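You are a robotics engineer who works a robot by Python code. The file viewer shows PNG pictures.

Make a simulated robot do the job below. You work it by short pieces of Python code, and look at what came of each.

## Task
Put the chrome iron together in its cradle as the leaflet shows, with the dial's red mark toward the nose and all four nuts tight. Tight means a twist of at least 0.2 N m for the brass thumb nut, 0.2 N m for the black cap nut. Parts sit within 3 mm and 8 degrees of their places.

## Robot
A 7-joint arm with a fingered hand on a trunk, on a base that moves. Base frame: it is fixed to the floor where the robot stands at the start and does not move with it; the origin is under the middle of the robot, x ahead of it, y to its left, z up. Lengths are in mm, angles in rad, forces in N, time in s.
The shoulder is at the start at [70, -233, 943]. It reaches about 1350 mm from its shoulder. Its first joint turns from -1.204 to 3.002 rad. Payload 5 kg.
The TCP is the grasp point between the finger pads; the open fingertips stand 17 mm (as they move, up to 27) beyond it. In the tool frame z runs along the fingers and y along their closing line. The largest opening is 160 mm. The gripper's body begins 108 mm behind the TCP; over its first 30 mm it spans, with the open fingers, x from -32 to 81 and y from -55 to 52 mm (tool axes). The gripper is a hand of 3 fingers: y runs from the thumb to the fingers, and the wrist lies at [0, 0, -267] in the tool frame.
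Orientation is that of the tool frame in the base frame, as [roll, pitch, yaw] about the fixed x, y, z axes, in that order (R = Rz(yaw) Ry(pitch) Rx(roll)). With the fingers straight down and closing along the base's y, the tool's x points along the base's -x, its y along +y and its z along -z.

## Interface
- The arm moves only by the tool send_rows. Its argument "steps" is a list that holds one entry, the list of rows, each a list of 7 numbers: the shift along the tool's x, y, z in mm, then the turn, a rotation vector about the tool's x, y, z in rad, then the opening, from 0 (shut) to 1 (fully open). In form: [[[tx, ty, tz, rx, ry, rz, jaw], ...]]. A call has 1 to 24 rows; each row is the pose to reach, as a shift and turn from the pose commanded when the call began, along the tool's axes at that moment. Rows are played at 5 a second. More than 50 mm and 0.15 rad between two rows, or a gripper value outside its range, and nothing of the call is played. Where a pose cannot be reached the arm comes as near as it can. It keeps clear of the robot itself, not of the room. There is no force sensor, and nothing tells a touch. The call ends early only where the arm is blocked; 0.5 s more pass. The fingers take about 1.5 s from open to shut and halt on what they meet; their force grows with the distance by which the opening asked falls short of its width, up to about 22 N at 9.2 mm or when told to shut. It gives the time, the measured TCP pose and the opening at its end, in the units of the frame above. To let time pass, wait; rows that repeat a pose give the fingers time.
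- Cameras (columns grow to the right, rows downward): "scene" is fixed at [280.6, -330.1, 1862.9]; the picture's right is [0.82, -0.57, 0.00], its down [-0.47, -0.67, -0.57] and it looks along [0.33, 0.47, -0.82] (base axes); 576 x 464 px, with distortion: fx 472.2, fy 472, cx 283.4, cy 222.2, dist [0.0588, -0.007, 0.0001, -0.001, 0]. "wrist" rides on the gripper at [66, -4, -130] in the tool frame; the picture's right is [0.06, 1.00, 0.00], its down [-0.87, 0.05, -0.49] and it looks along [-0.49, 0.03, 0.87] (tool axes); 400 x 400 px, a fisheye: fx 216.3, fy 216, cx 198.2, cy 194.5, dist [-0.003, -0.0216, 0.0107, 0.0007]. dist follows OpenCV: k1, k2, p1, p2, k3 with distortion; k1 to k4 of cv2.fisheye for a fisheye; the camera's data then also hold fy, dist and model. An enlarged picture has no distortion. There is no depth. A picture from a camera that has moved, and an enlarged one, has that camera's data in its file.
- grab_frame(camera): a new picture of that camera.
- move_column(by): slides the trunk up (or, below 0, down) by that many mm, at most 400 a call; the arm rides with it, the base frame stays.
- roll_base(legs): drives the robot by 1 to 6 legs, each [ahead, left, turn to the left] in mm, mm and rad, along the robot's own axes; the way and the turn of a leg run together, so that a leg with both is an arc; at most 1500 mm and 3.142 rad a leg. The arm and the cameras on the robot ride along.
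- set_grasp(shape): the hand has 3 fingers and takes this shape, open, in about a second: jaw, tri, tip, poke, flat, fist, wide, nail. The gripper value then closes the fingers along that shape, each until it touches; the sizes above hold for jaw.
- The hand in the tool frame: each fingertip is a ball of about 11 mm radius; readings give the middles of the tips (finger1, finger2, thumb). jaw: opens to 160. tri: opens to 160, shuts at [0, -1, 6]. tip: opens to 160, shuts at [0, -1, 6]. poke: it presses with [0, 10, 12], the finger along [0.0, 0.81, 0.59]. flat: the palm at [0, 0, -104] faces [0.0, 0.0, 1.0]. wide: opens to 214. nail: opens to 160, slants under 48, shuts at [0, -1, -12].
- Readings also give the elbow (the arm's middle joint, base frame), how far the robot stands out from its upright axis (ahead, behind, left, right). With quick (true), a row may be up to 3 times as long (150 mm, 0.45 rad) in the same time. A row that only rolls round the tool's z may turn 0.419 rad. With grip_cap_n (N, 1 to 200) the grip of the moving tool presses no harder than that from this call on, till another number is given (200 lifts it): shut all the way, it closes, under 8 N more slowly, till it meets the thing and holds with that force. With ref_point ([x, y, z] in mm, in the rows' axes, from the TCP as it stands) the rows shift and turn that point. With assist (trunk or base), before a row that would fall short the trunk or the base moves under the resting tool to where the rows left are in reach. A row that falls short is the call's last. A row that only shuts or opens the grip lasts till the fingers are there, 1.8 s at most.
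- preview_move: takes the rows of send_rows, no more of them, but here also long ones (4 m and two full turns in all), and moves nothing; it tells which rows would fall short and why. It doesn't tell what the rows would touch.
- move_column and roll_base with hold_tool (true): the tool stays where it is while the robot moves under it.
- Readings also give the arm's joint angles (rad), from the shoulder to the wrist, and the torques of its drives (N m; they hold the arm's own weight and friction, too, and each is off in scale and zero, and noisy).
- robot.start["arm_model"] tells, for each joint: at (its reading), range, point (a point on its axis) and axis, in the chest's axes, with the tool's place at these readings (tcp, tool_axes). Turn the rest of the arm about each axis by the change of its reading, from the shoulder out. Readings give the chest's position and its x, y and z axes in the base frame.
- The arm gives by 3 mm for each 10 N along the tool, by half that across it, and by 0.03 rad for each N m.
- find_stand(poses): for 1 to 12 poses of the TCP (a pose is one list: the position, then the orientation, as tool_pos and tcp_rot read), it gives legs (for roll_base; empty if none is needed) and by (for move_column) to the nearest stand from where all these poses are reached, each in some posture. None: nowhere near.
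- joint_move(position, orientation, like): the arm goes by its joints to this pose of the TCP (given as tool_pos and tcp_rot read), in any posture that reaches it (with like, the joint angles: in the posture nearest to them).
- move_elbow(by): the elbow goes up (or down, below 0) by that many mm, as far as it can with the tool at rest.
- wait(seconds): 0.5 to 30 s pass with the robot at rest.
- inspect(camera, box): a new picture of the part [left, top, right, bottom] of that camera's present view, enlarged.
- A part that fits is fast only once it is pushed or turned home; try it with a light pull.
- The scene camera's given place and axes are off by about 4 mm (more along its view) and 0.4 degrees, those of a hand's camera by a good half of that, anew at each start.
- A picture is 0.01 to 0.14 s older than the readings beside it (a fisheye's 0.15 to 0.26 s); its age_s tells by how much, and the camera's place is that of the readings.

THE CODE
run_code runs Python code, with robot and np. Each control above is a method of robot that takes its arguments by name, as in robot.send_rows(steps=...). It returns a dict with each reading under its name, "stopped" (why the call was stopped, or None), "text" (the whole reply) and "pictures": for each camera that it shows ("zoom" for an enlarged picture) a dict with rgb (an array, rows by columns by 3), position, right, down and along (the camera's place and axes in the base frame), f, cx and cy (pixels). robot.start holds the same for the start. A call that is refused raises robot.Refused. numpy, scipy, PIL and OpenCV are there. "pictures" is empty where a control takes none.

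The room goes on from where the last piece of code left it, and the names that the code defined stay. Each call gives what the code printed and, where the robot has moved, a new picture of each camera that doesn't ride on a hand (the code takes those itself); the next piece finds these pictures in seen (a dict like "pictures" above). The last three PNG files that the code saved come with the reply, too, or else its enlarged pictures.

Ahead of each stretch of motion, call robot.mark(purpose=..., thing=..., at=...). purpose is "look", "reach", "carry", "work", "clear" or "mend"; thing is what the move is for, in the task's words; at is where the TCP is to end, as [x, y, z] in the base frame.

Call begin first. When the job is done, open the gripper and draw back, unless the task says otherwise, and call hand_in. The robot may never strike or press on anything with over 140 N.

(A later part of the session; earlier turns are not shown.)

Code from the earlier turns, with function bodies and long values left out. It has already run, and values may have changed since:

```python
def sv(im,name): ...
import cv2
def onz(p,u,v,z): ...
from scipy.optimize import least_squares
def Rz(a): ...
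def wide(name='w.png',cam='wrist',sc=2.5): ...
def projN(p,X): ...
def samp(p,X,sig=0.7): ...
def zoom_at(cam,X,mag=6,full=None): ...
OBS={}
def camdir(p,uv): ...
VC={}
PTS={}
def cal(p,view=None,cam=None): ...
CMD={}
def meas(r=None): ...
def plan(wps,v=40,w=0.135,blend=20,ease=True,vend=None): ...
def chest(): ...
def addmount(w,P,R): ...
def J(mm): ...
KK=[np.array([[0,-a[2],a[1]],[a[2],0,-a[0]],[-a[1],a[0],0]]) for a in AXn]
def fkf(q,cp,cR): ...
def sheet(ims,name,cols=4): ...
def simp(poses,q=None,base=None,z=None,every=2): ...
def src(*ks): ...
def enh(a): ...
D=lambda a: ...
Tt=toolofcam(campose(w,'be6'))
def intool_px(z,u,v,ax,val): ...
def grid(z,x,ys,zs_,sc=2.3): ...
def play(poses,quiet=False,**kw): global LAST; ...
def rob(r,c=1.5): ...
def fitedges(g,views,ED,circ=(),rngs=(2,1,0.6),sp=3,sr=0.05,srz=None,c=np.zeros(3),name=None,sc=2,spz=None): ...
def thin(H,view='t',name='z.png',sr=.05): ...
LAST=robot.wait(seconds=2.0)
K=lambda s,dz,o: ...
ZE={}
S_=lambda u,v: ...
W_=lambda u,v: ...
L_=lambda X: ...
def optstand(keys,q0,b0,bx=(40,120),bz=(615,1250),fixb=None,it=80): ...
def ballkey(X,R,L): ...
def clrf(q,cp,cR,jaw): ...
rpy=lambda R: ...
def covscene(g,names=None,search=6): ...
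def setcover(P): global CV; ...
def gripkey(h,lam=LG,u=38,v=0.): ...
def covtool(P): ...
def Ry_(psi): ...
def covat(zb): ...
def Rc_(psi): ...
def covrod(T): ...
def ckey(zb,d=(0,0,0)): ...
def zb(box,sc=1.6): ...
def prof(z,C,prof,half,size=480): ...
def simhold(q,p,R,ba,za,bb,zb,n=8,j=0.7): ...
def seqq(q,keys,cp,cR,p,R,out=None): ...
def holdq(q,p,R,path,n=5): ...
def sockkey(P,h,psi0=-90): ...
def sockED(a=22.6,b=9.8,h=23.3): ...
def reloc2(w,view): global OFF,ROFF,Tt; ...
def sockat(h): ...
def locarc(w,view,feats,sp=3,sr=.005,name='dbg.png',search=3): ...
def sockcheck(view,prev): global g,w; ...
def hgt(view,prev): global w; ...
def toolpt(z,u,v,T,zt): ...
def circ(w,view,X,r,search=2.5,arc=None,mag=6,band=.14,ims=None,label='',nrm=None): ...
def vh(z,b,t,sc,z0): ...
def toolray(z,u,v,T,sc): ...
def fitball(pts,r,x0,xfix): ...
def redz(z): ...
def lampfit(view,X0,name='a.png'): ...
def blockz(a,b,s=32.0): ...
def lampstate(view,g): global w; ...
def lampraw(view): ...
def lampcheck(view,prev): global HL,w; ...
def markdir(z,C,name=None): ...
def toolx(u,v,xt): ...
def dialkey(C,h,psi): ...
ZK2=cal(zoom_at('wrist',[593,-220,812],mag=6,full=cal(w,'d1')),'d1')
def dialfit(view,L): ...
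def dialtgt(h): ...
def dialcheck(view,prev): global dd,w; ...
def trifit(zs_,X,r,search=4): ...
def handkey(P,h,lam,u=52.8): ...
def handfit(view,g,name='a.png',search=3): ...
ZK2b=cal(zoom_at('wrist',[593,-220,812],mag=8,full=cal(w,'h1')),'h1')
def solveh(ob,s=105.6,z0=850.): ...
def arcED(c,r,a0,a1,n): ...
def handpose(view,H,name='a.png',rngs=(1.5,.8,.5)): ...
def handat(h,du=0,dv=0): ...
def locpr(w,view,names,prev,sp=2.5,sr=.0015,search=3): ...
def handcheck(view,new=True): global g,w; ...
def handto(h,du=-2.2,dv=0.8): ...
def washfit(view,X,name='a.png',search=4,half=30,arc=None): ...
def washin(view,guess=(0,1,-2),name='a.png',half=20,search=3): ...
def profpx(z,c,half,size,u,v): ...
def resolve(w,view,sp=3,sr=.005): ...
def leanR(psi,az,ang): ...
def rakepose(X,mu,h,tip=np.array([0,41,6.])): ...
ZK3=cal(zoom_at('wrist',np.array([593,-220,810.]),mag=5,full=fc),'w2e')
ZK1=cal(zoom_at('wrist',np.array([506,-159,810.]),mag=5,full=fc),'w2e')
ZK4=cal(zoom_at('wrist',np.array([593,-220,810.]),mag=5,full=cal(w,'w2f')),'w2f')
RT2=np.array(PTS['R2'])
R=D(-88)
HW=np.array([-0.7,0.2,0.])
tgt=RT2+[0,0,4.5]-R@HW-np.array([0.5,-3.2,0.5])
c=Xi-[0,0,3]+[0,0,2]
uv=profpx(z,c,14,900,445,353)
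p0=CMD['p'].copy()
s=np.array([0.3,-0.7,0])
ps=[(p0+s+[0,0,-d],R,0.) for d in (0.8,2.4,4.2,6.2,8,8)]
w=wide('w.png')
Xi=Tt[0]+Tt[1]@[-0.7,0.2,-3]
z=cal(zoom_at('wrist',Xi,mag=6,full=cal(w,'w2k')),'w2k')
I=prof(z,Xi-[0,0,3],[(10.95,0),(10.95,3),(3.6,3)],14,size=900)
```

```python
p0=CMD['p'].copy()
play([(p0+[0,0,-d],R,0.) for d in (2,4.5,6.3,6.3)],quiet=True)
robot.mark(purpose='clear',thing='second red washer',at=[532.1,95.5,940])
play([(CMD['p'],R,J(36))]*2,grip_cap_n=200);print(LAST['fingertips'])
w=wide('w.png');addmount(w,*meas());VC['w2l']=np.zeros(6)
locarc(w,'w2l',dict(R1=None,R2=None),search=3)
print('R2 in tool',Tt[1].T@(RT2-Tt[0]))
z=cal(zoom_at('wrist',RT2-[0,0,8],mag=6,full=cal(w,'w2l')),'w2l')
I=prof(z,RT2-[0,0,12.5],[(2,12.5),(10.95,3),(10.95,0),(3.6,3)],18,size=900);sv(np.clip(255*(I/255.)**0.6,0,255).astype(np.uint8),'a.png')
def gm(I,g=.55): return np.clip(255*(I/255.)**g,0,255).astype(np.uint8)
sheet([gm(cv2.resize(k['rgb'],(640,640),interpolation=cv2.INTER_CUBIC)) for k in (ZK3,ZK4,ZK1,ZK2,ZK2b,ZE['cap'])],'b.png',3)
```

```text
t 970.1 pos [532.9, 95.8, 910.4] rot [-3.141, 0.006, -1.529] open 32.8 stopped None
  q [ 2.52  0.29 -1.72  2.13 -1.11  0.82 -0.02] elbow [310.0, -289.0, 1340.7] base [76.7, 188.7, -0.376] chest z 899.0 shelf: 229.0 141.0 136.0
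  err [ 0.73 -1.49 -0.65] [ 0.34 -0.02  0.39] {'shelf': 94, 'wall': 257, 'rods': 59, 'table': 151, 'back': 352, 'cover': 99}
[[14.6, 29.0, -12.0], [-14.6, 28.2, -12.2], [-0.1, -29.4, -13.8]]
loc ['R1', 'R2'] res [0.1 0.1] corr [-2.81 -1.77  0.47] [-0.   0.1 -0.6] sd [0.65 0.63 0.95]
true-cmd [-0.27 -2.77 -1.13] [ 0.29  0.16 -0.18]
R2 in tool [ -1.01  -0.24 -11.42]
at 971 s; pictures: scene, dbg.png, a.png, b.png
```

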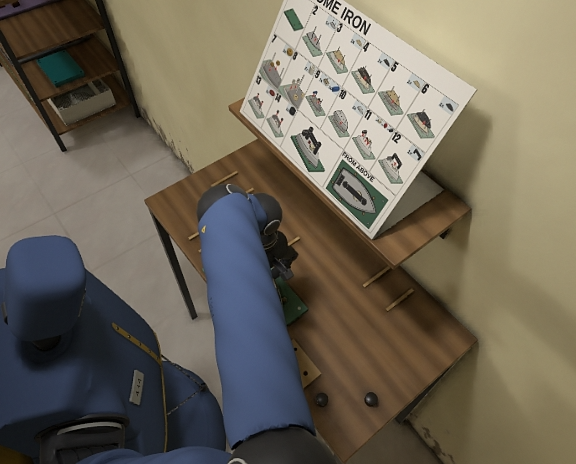

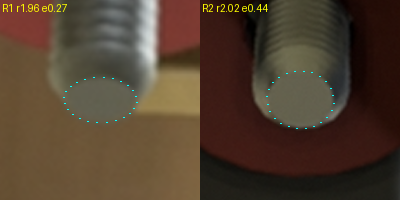

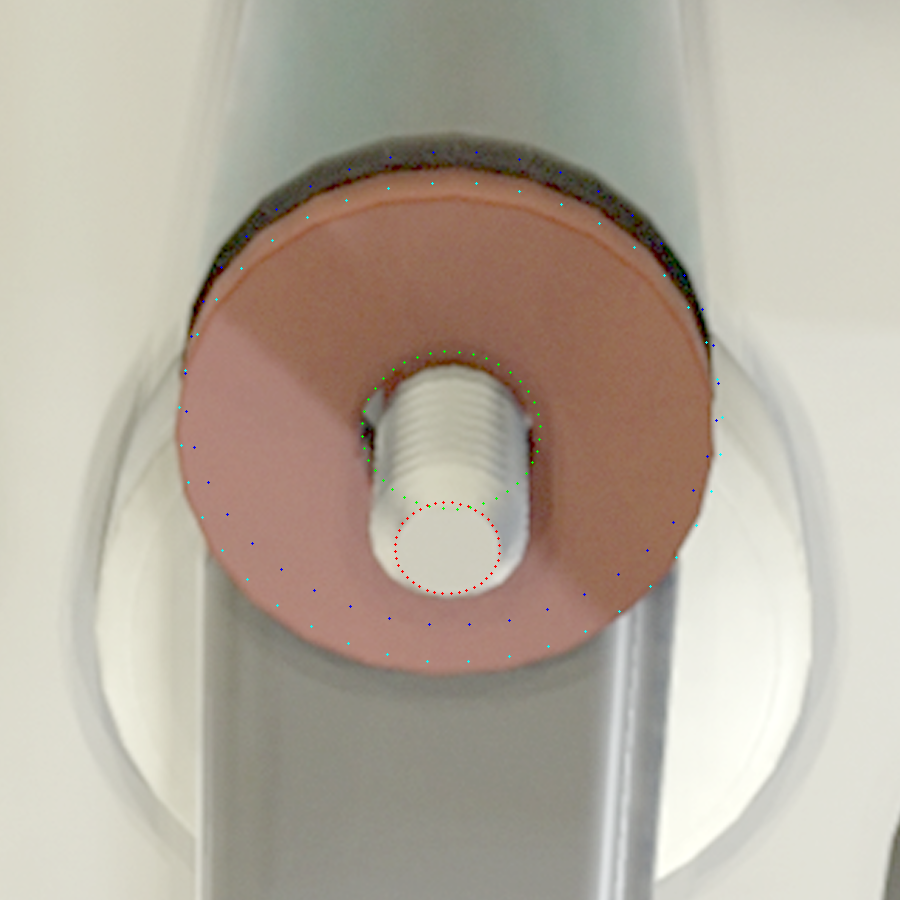

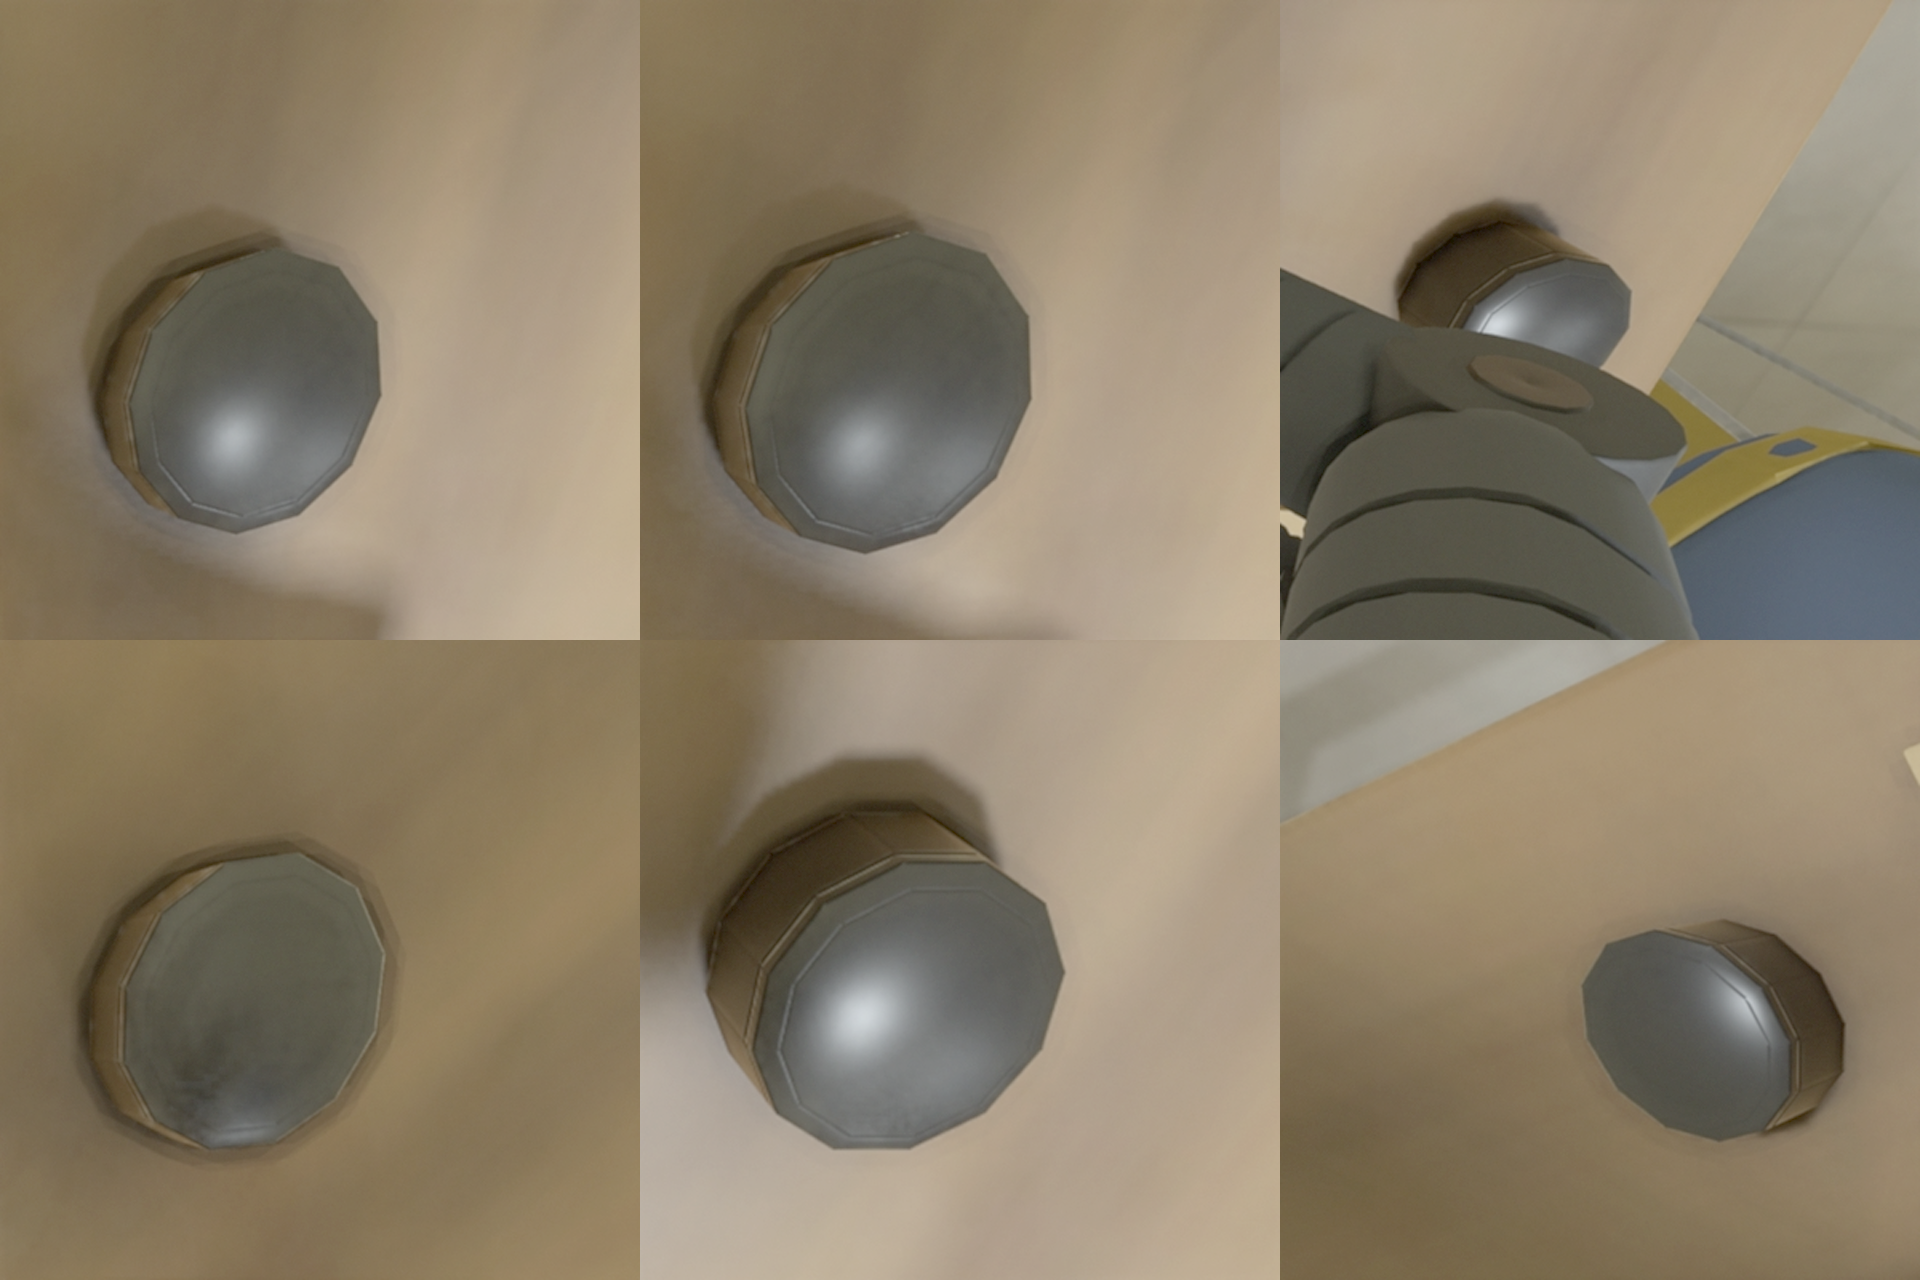

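```python
def pk640(k,u,v): s=k['rgb'].shape[0]/640;return np.array([(u+.5)*s-.5,(v+.5)*s-.5])
def capfit0(k,top,bot,g,off=(0,0),fixRH=None):
    T=np.array([pk640(k,u-off[0],v-off[1]) for u,v in top]);B=np.array([pk640(k,u-off[0],v-off[1]) for u,v in bot]).reshape(-1,2)
    best=None
    for ph0 in (0,10,20):
        def res(x):
            a=np.radians(x[2]+30*np.arange(12));Rr,H=(x[3],x[4])
            def dist(P,r,h):
                if not len(P): return np.zeros(0)
                U=np.array([projN(k,np.array([x[0]+r*np.cos(t),x[1]+r*np.sin(t),799.6+h])) for t in a]);d=P[:,None]-U[None];i=np.linalg.norm(d,axis=2).argmin(1);return d[np.arange(len(P)),i].ravel()
            return np.r_[dist(T,Rr,H),dist(B,Rr+.2,0.3),(H-16)*.01]
        s=least_squares(res,[g[0],g[1],ph0,13.5,16])
        if best is None or s.cost<best.cost: best=s
    print(best.x,np.sqrt(2*best.cost/len(best.fun)).round(2),k['position']);return best.x
c0=onz(ZK2b,*pk640(ZK2b,908-640,1005-640),815.6);print(c0)
capfit0(ZK2b,[(903,862),(992,863),(1046,904),(1064,972),(1042,1048),(985,1112),(912,1149),(835,1148),(777,1112),(753,1046),(768,969),(822,901)],[(920,802),(848,813),(770,857),(717,926),(707,992)],c0,(640,640))
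c0=onz(ZK4,*pk640(ZK4,889-640,392),815.6);print(c0)
capfit0(ZK4,[(912,232),(986,253),(1029,316),(1031,398),(997,477),(937,533),(866,552),(801,535),(757,483),(747,406),(772,325),(832,260)],[(714,420),(735,341)],c0,(640,0))
k=ZE['cap'];c0=onz(k,*pk640(k,1687-1280,1035-640),815.6);print(c0)
capfit0(k,[(1606,944),(1656,930),(1712,948),(1763,990),(1791,1043),(1791,1096),(1766,1131),(1720,1141),(1666,1127),(1618,1090),(1587,1040),(1582,987)],[(1725,919),(1776,934),(1820,973),(1844,1023),(1843,1071)],c0,(1280,640))
```

```text
[ 595.65 -218.68  815.6 ]
[ 595.   -218.12    8.03   13.4    15.27] 1.78 [ 691.27 -245.82  992.13]
[ 596.32 -219.05  815.6 ]
[ 595.51 -218.02    8.83   13.51   14.3 ] 2.43 [ 635.63 -217.78  928.4 ]
[ 507.11 -155.99  815.6 ]
[ 507.83 -156.67   12.86   13.28   15.33] 0.62 [509.99 -54.43 966.16]
at 971 s; pictures: none, as the robot has not moved
```

```python
K1=np.array([507.8,-156.7,815.1]);K2=np.array([595.3,-218.1,815.1])
robot.mark(purpose='reach',thing='black cap nut',at=[507.8,-156.7,810])
p0=CMD['p'].copy();R=D(-92);hov=K1+[0,0,10]-R@[0,1,0]-[1,-2,-0.5]
ps=plan([(p0+[0,0,22],None,J(36),14),([520,20,925],D(-90),J(38),36),(hov+[0,22,26],R,J(38),40),(hov,R,J(38),14)])
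simp(ps,None,None,None,0)
play(ps+[ps[-1]]*2);print(LAST['fingertips'])
w=wide('w.png');addmount(w,*meas());VC['k1a']=np.zeros(6);reloc2(w,'k1a')
ZA=z=cal(zoom_at('wrist',K1-[0,0,6],mag=6,full=cal(w,'k1a')),'k1a')
sv(gm(cv2.resize(z['rgb'],(1200,1200),interpolation=cv2.INTER_CUBIC)),'a.png')
```

```text
Traceback (most recent call last):
  File "code592", line 5, in <module>
    simp(ps,None,None,None,0)
    ~~~~^^^^^^^^^^^^^^^^^^^^^
  File "code126", line 21, in simp
    q,e=ikf(p,R,cp,cR,q,it=25);c=clr(q,cp,cR,j or 0);c['m']=int(100*marg(q).min()) if e<1 else -99
        ~~~^^^^^^^^^^^^^^^^^^^
  File "code93", line 18, in ikf
    pp,RR,P,A=fkf(q,cp,cR);e=np.r_[p-pp,300*logR(R@RR.T)];ne=np.linalg.norm(e)
              ~~~^^^^^^^^^
  File "code93", line 9, in fkf
    P[i]=R@AP[i]+t;A[i]=R@AXn[i];R=R@(I3+s[i]*KK[i]+c[i]*K2[i]);t=P[i]-R@AP[i]
                                                         ~~^^^
IndexError: index 3 is out of bounds for axis 0 with size 3
at 971 s; pictures: none, as the robot has not moved
```

```python
import types
CP1,CP2=K1.copy(),K2.copy()
K2=[k@k for k in KK]
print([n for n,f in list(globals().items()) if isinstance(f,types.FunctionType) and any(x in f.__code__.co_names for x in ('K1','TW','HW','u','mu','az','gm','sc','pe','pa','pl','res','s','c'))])
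print(fkf(np.array(LAST['joint angles']),*chest())[0],LAST['tool_pos'])
simp(ps,None,None,None,0)
play(ps+[ps[-1]]*2);print(LAST['fingertips'])
w=wide('w.png');addmount(w,*meas());VC['k1a']=np.zeros(6);reloc2(w,'k1a')
ZA=z=cal(zoom_at('wrist',CP1-[0,0,6],mag=6,full=cal(w,'k1a')),'k1a')
sv(gm(cv2.resize(z['rgb'],(1200,1200),interpolation=cv2.INTER_CUBIC)),'a.png')
```

```text
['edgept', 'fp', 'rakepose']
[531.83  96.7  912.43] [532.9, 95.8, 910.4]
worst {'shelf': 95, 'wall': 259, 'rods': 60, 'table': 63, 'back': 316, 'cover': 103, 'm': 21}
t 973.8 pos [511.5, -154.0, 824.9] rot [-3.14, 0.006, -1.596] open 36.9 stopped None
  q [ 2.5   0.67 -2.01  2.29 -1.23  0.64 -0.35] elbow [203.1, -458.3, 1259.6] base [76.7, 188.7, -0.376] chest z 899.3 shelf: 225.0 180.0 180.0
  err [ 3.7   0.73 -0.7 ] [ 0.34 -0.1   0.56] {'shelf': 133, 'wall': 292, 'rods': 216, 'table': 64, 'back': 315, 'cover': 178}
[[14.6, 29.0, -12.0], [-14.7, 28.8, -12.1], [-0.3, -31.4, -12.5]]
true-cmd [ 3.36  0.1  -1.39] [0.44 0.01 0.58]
at 974 s; pictures: scene, w.png, a.png
```

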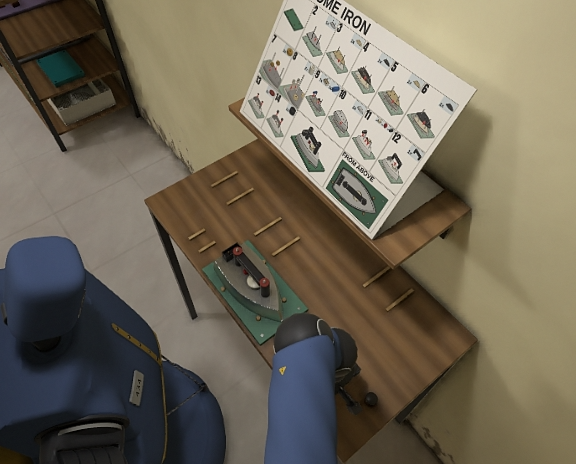

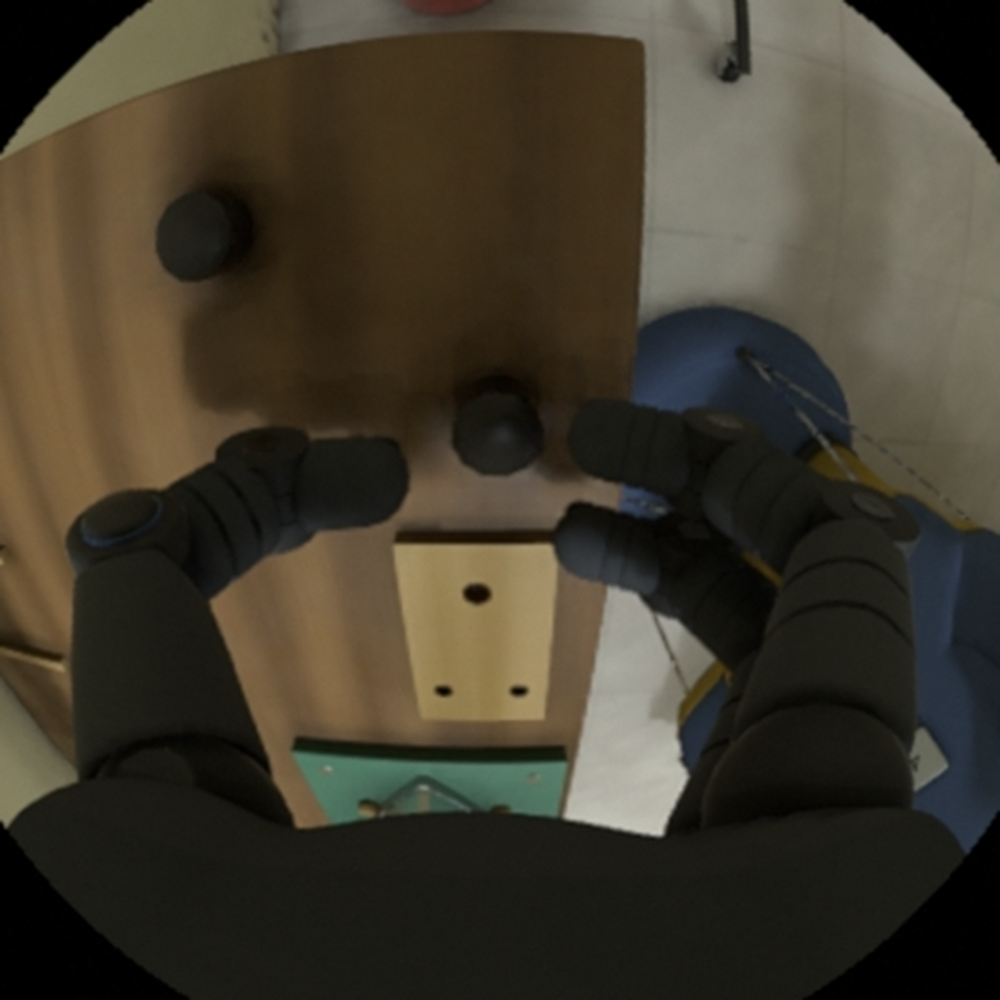

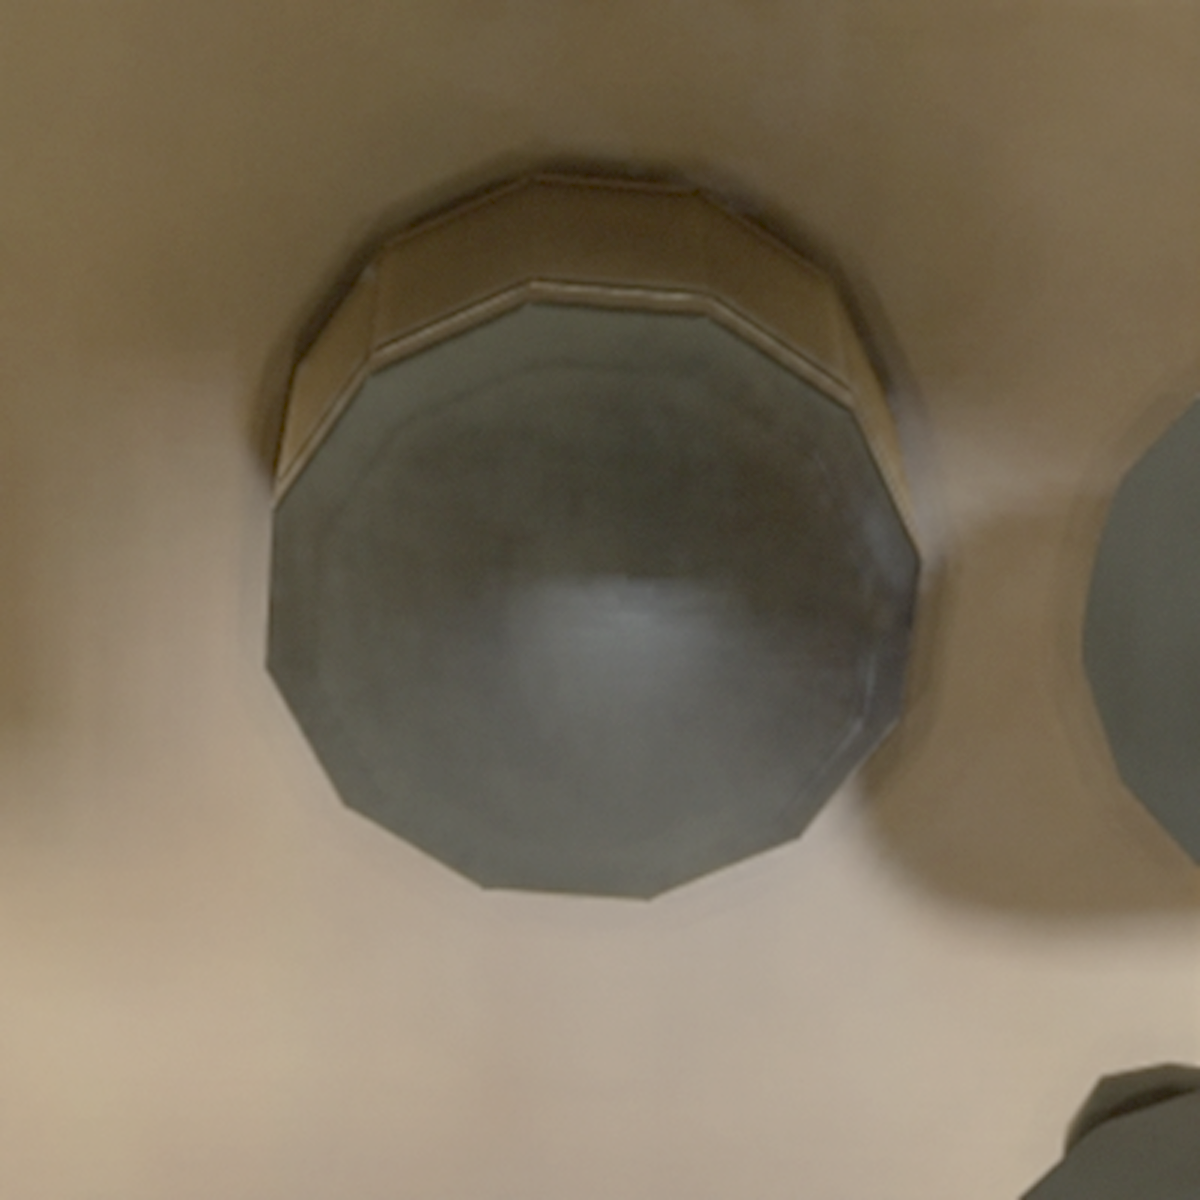

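```python
s_=ZA['rgb'].shape[0]/1200;P_=lambda L:np.array([[(a+.5)*s_-.5,(b+.5)*s_-.5] for a,b in L])
T_=P_([(527,305),(708,317),(850,408),(921,560),(897,722),(800,837),(649,899),(486,888),(345,803),(266,664),(272,513),(366,379)])
M_=P_([(530,280),(708,294),(849,388),(372,350),(277,485)]);B_=P_([(530,175),(695,188),(830,272),(382,247),(297,363)])
def resc(x):
    a=np.radians(x[2]+30*np.arange(12))
    def dist(P,r,h):
        U=projN(ZA,np.stack([x[0]+r*np.cos(a),x[1]+r*np.sin(a),799.6+h+0*a],1));d=P[:,None]-U[None];i=np.linalg.norm(d,axis=2).argmin(1);return d[np.arange(len(P)),i].ravel()
    return np.r_[dist(T_,x[3],x[4]),dist(M_,x[5],x[6]),dist(B_,x[5],0.3)]
s=least_squares(resc,[508,-156,13,13.3,15.5,13.5,14.5]);print(s.x,np.sqrt((s.fun**2).mean()))
CP1=np.array([s.x[0],s.x[1],799.6+s.x[4]]);print(Tt[1].T@(CP1-Tt[0]));CAPX=s.x.copy()
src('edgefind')
```

```text
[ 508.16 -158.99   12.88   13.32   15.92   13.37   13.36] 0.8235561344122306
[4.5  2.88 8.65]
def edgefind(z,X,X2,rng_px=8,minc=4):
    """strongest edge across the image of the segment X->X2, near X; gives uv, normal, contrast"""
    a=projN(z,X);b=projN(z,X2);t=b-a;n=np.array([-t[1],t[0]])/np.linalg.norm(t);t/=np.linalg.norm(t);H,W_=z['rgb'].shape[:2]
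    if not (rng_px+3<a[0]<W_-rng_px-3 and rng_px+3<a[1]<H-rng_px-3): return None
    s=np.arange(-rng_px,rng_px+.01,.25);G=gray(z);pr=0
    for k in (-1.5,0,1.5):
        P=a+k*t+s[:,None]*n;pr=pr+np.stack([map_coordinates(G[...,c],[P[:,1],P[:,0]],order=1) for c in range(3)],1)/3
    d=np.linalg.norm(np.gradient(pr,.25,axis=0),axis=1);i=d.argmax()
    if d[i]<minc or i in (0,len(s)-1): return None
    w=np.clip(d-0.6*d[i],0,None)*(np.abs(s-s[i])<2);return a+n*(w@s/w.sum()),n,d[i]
at 974 s; pictures: none, as the robot has not moved
```

```python
def occl(z,X,pad=1.0):
    """is X hidden by a fingertip?"""
    o=z['position'];d=X-o;L=np.linalg.norm(d);d=d/L
    for t,r,sg in zip(LAST['fingertips'],(10.2,10.2,11.9),(1,1,-1)):
        for k in (0,.35,.7,1.):
            c=Tt[0]+Tt[1]@(np.array(t)+k*np.array([0,25*sg,-10]));s=(c-o)@d
            if s<L+3 and np.linalg.norm(o+s*d-c)<r+pad: return True
    return False
def capED(z,o,R,bottom=True):
    ED=[];cam=R.T@(z['position']-o)
    for k in range(12):
        a0,a1=np.radians([30*k,30*k+30]);A=np.array([np.cos(a0),np.sin(a0),0]);B=np.array([np.cos(a1),np.sin(a1),0]);n=(A+B)/np.linalg.norm(A+B)
        for f in (.2,.4,.6,.8):
            L=13.32*(A+f*(B-A))
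            if not occl(z,o+R@L): ED.append((L,B-A))
            L=13.37*(A+f*(B-A))+[0,0,-15.62]
            if bottom and (cam-L)@n>15 and not occl(z,o+R@L): ED.append((L,B-A))
    return ED
def capfit(view,C,ph,search=3,dph=15,name='a.png',sr=.002,spz=3,bottom=True,z=None):
    C=np.array(C,float);z=z or cal(zoom_at('wrist',C-[0,0,4],mag=6,full=cal(w,view)),view);zz=dict(z);zz['rgb']=gm(z['rgb'],.6);zz={k:v for k,v in zz.items() if not k.startswith('_')}
    g=np.arange(-search,search+.01,.3);G=np.stack(np.meshgrid(g,g,[0]),-1).reshape(-1,3);best=(-9,)
    for p_ in ph+np.arange(-dph,dph+.01,2.5):
        R=Rz(np.radians(p_));ED=capED(z,C,R,False);L=np.array([R@e[0] for e in ED]);N=np.array([np.cross(R@e[1],[0,0,1]) for e in ED]);N/=np.linalg.norm(N,axis=1)[:,None]
        X=C+G[:,None]+L[None];sc_=np.log(3+np.linalg.norm(samp(zz,X+.3*N,1.2)-samp(zz,X-.3*N,1.2),axis=-1)).mean(1);i=sc_.argmax()
        if sc_[i]>best[0]: best=(sc_[i],C+G[i],p_)
    g=(best[1],Rz(np.radians(best[2])))
    o,R=fitedges(g,[zz],capED(z,*g,bottom),rngs=(.6,.4,.3),sp=3,sr=sr,spz=spz)
    ph=np.degrees(np.arctan2(R[1,0],R[0,0]))%30;bot=o-15.92*R[:,2]
    print('cap top',o,'in tool',Tt[1].T@(o-Tt[0]),'bottom',bot,'phase %.1f'%ph,'tilt',np.degrees(R[:2,2]))
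    if name:
        uv=projN(z,o-[0,0,5]);h=22*z['f']/np.linalg.norm(o-z['position']);s=900/(2*h);M=np.array([[s,0,450-s*uv[0]],[0,s,450-s*uv[1]]]);I=cv2.warpAffine(gm(enh(z['rgb']),.7),M,(900,900),flags=cv2.INTER_CUBIC).copy()
        for L,T in capED(z,o,R): v=M@np.r_[projN(z,o+R@L),1];cv2.circle(I,(int(round(v[0])),int(round(v[1]))),2,(255,0,0),-1)
        sv(I,name)
    return o,R,ph
o_,R_,ph_=capfit('k1a',CP1,12.9,search=1,dph=2.5,z=ZA,name=None)
R=CMD['R'];p=CMD['p']+R@[4.3,1.7,13.8]
ps=plan([(p+[0,0,8],R,J(38),7),(p,R,J(36),6)]);play(ps+[ps[-1]]*2)
w=wide('w.png');addmount(w,*meas());VC['k1b']=np.zeros(6);reloc2(w,'k1b')
o_,R_,ph_=capfit('k1b',CP1,12.9,search=4,dph=2.5)
```

```text
edges 57 inl 47 circ [] sd [0.03 0.09 0.2 ] [0.11 0.11 0.7 ]
cap top [ 508.17 -159.36  816.15] in tool [4.86 2.86 8.02] bottom [ 508.17 -159.36  800.23] phase 12.6 tilt [ 0.   -0.01]
t 975.1 pos [510.0, -160.7, 811.1] rot [-3.14, 0.006, -1.596] open 36.9 stopped None
  q [ 2.48  0.69 -2.02  2.3  -1.23  0.62 -0.36] elbow [202.7, -468.7, 1252.0] base [76.7, 188.7, -0.376] chest z 899.3 shelf: 226.0 187.0 187.0
  err [ 4.05 -1.73 -0.7 ] [ 0.34 -0.1   0.56] {'shelf': 140, 'wall': 295, 'rods': 220, 'table': 51, 'back': 315, 'cover': 182}
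true-cmd [ 3.32 -0.91 -0.63] [ 0.41 -0.03  0.38]
edges 67 inl 64 circ [] sd [0.03 0.08 0.16] [0.1  0.1  0.64]
cap top [ 508.78 -158.04  815.7 ] in tool [-1.86  0.55 -4.52] bottom [ 508.77 -158.05  799.78] phase 12.9 tilt [0.02 0.05]
at 975 s; pictures: scene, w.png, a.png
```

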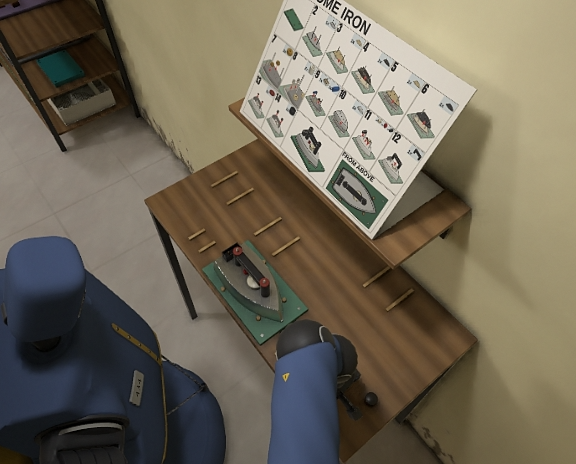

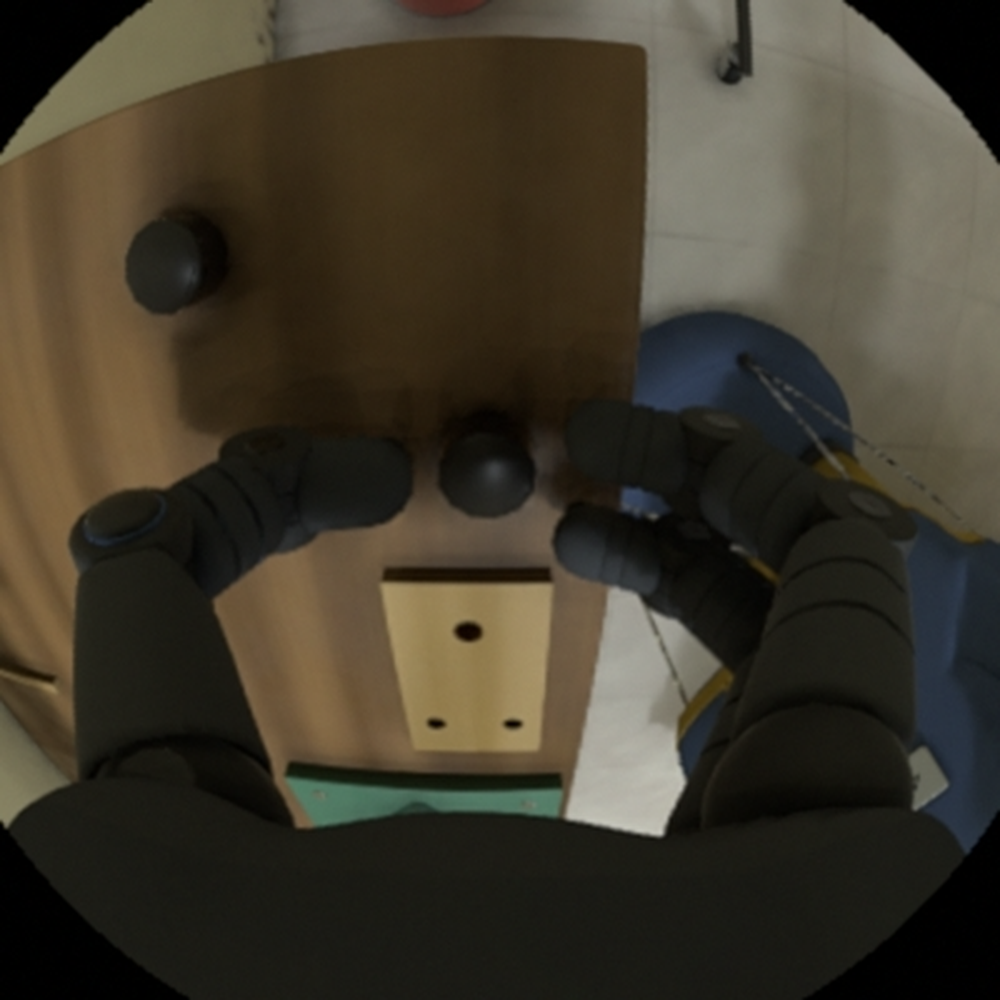

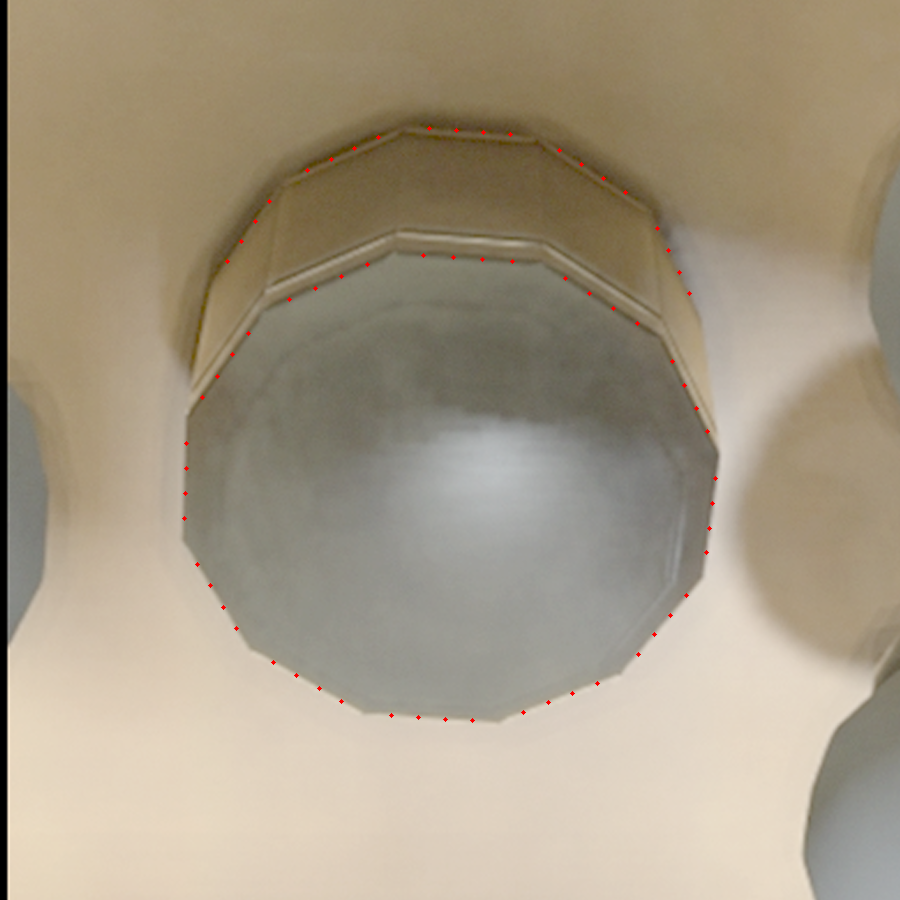

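```python
p=CMD['p']+R@[-1.0,0,0.7]
play([(p,R,J(28)),(p,R,J(24))]+[(p,R,0.)]*4,grip_cap_n=6);print(LAST['fingertips'])
w=wide('w.png');addmount(w,*meas());VC['k1c']=np.zeros(6);reloc2(w,'k1c')
o_,R_,ph_=capfit('k1c',Tt[0]+Tt[1]@[0,1,-5.2],12.9,search=3,dph=5,name='a.png')
```

```text
t 977.4 pos [508.0, -159.0, 811.7] rot [-3.14, 0.006, -1.596] open 13.7 stopped None
  q [ 2.48  0.69 -2.02  2.3  -1.23  0.62 -0.35] elbow [204.0, -466.6, 1251.1] base [76.7, 188.7, -0.376] chest z 899.3 shelf: 225.0 186.0 186.0
  err [ 2.01 -1.03  0.6 ] [ 0.34 -0.1   0.56] {'shelf': 140, 'wall': 295, 'rods': 219, 'table': 50, 'back': 316, 'cover': 181}
[[15.1, 16.2, -11.3], [-15.2, 17.9, -11.6], [-0.2, -19.9, -12.9]]
true-cmd [ 2.09 -0.89 -0.87] [0.38 0.04 0.43]
edges 41 inl 37 circ [] sd [0.05 0.1  0.2 ] [0.1  0.11 0.82]
cap top [ 506.99 -158.58  815.05] in tool [-0.28  1.1  -4.81] bottom [ 506.98 -158.6   799.13] phase 13.5 tilt [0.05 0.04]
at 977 s; pictures: scene, w.png, a.png
```

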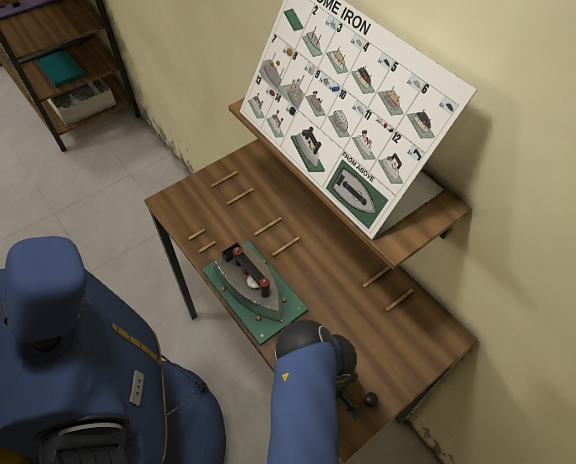

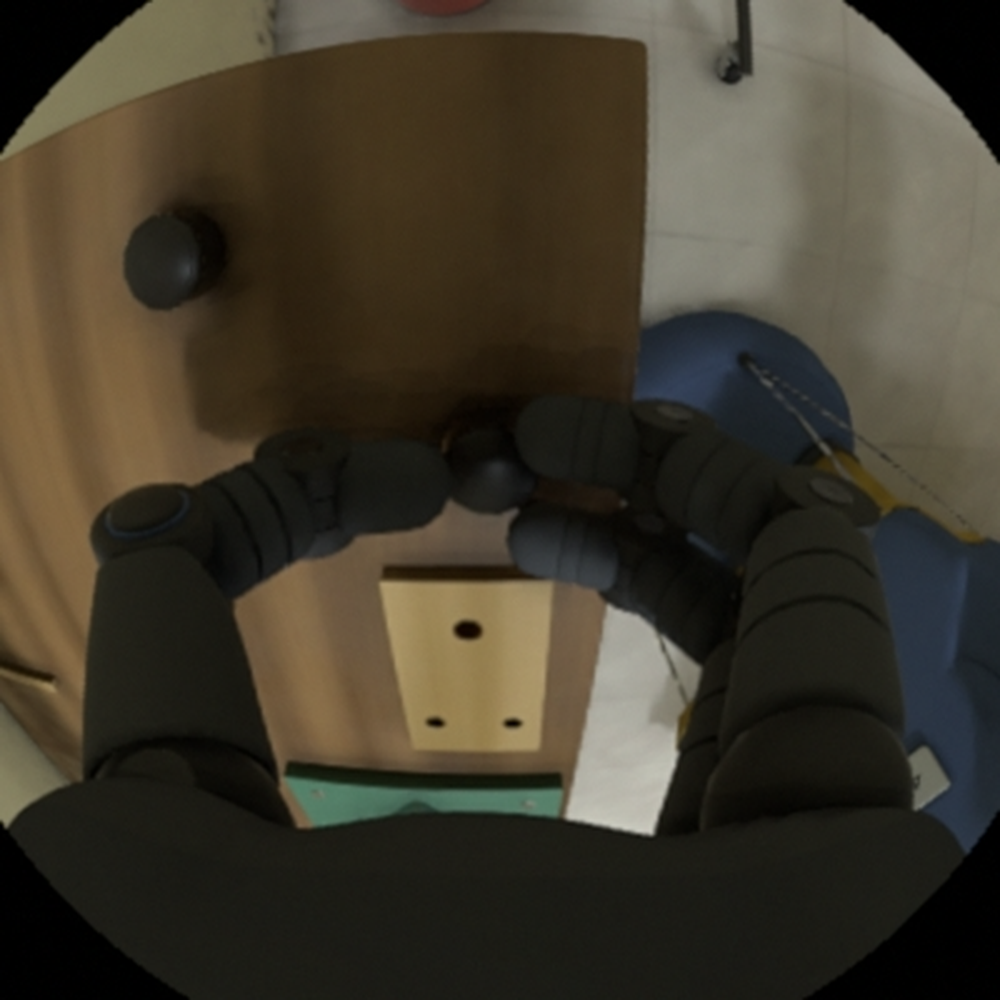

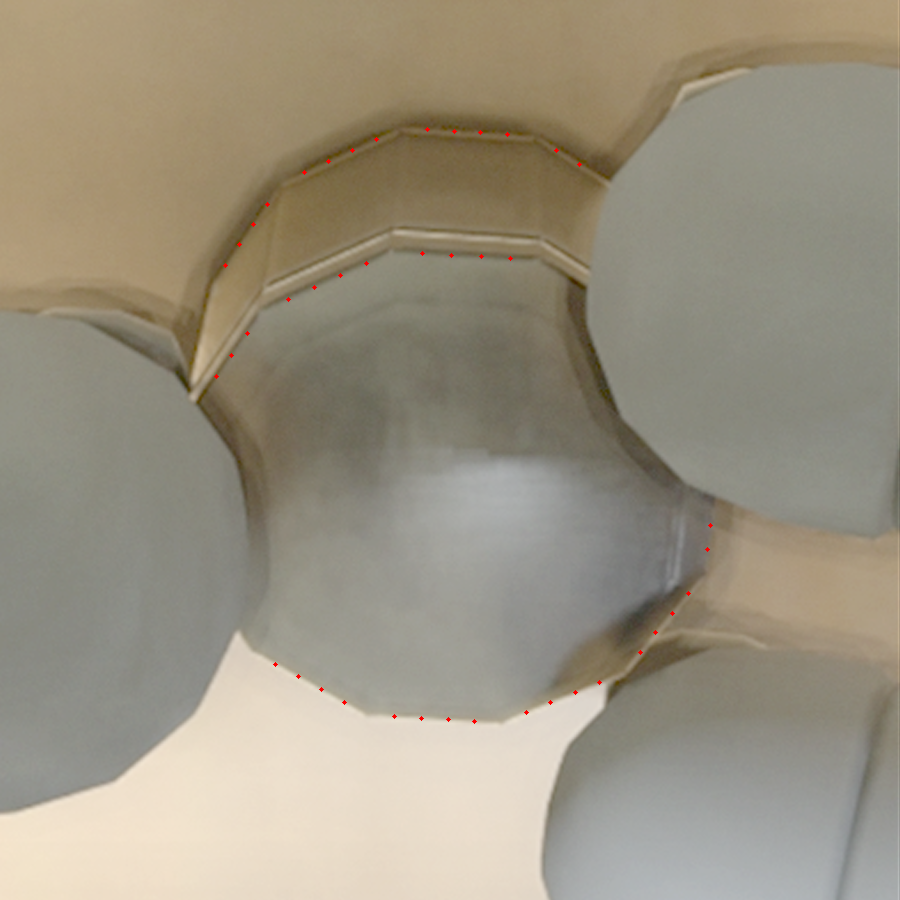

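```python
robot.mark(purpose='carry',thing='black cap nut',at=[532.1,95.5,931])
play([(p+[0,0,d],R,0.) for d in (2,7,14,20,23,23)]);print(LAST['fingertips'])
w=wide('w.png');addmount(w,*meas());VC['k1d']=np.zeros(6);reloc2(w,'k1d')
o_,R_,ph_=capfit('k1d',Tt[0]+Tt[1]@[-0.3,1,-4.8],13.5,search=2,dph=5,name='a.png',sr=.05)
```

```text
t 978.7 pos [508.6, -159.7, 833.3] rot [-3.14, 0.006, -1.596] open 12.9 stopped None
  q [ 2.52  0.68 -2.02  2.29 -1.24  0.66 -0.37] elbow [192.4, -461.6, 1260.5] base [76.7, 188.7, -0.376] chest z 899.6 shelf: 231.0 183.0 183.0
  err [ 2.61 -1.73 -0.8 ] [ 0.34 -0.1   0.56] {'shelf': 136, 'wall': 295, 'rods': 223, 'table': 73, 'back': 312, 'cover': 183}
[[15.1, 16.2, -11.3], [-15.2, 17.9, -11.6], [-0.2, -19.9, -12.9]]
true-cmd [ 2.76 -1.11 -1.07] [0.46 0.04 0.44]
edges 43 inl 42 circ [] sd [0.05 0.1  0.19] [0.23 0.36 0.74]
cap top [ 507.85 -159.32  838.23] in tool [ 0.22  0.89 -5.21] bottom [ 507.54 -158.66  822.33] phase 13.9 tilt [ 1.1  -2.39]
at 979 s; pictures: scene, w.png, a.png
```

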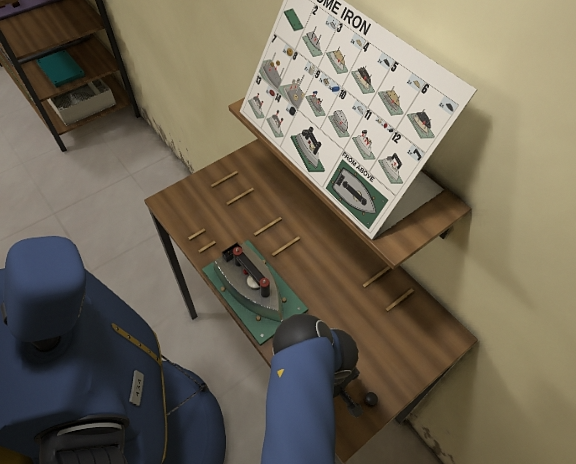

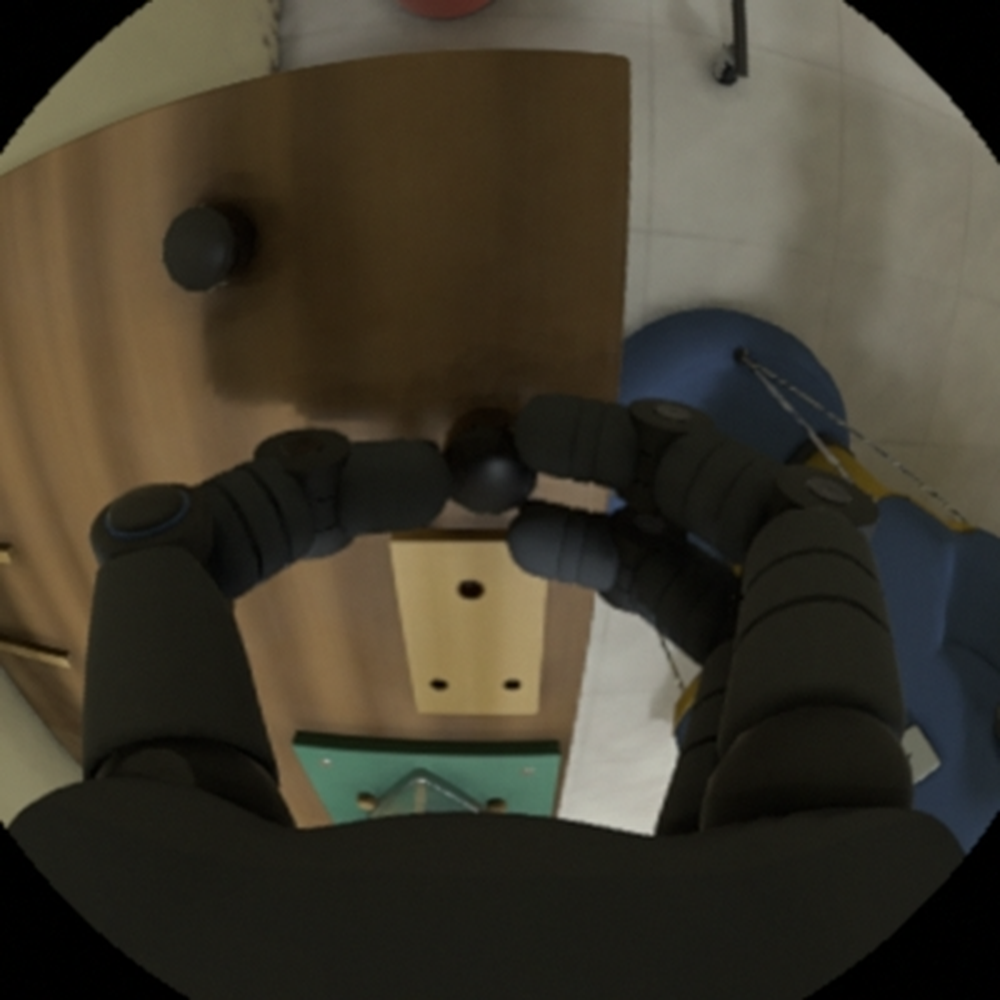

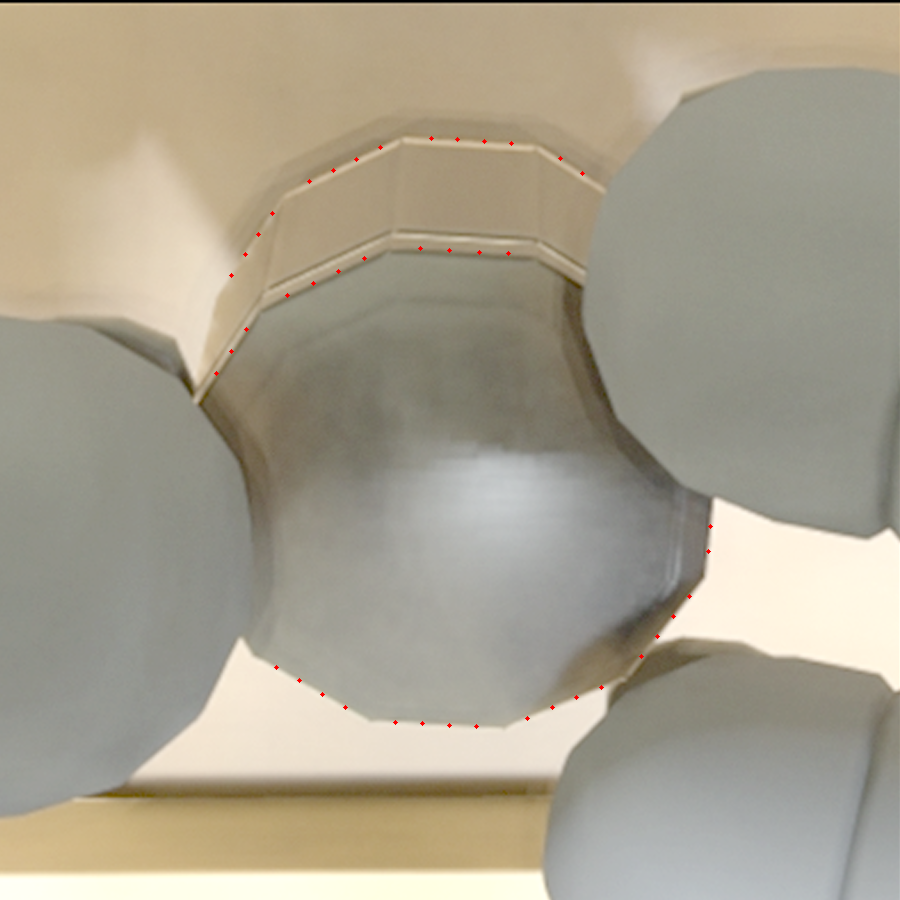

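```python
R=D(-88);KB=np.array([-0.45,1.2,10.7])
tgt=RT2+[0,0,2]-R@KB-np.array([0.3,-2.5,-0.8])
pre=tgt+R@[36,0,-10]
ps=plan([([513,-110,890],D(-91),0.,20),([526,10,944],R,0.,30),(pre,R,0.,18)])
simp(ps,None,None,None,0)
play(ps+[ps[-1]]*2);print(LAST['fingertips'])
w=wide('w.png');addmount(w,*meas());VC['k1e']=np.zeros(6)
locarc(w,'k1e',dict(R1=None,R2=None),search=4)
o_,R_,ph_=capfit('k1e',Tt[0]+Tt[1]@[0.2,.9,-5.2],17.9,search=2,dph=5,name='a.png',sr=.05)
print('bottom in tool',Tt[1].T@(o_-15.92*R_[:,2]-Tt[0]))
```

```text
worst {'shelf': 92, 'wall': 270, 'rods': 76, 'table': 80, 'back': 314, 'cover': 126, 'm': 22}
t 981.7 pos [535.3, 61.6, 944.3] rot [3.14, 0.008, -1.532] open 12.9 stopped None
  q [ 2.56  0.34 -1.75  2.1  -1.17  0.88 -0.13] elbow [278.1, -307.6, 1349.0] base [76.7, 188.7, -0.376] chest z 898.4 shelf: 242.0 150.0 133.0
  err [ 0.98 -0.   -0.55] [0.45 0.11 0.22] {'shelf': 91, 'wall': 255, 'rods': 85, 'table': 183, 'back': 343, 'cover': 134}
[[15.1, 16.2, -11.3], [-15.2, 17.0, -10.9], [-0.2, -19.9, -12.9]]
loc ['R1', 'R2'] res [0.2 0.1] corr [-1.29 -2.03 -1.19] [-0.07  0.08 -0.6 ] sd [0.84 0.74 1.23]
true-cmd [-0.84 -2.61 -1.29] [ 0.29  0.2  -0.38]
edges 41 inl 40 circ [] sd [0.07 0.11 0.22] [0.27 0.41 0.86]
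cap top [532.58  58.46 948.44] in tool [ 0.48  0.93 -4.88] bottom [532.59  59.46 932.55] phase 16.6 tilt [-0.05 -3.62]
bottom in tool [-0.44  0.83 11.02]
at 982 s; pictures: scene, w.png, dbg.png, a.png
```

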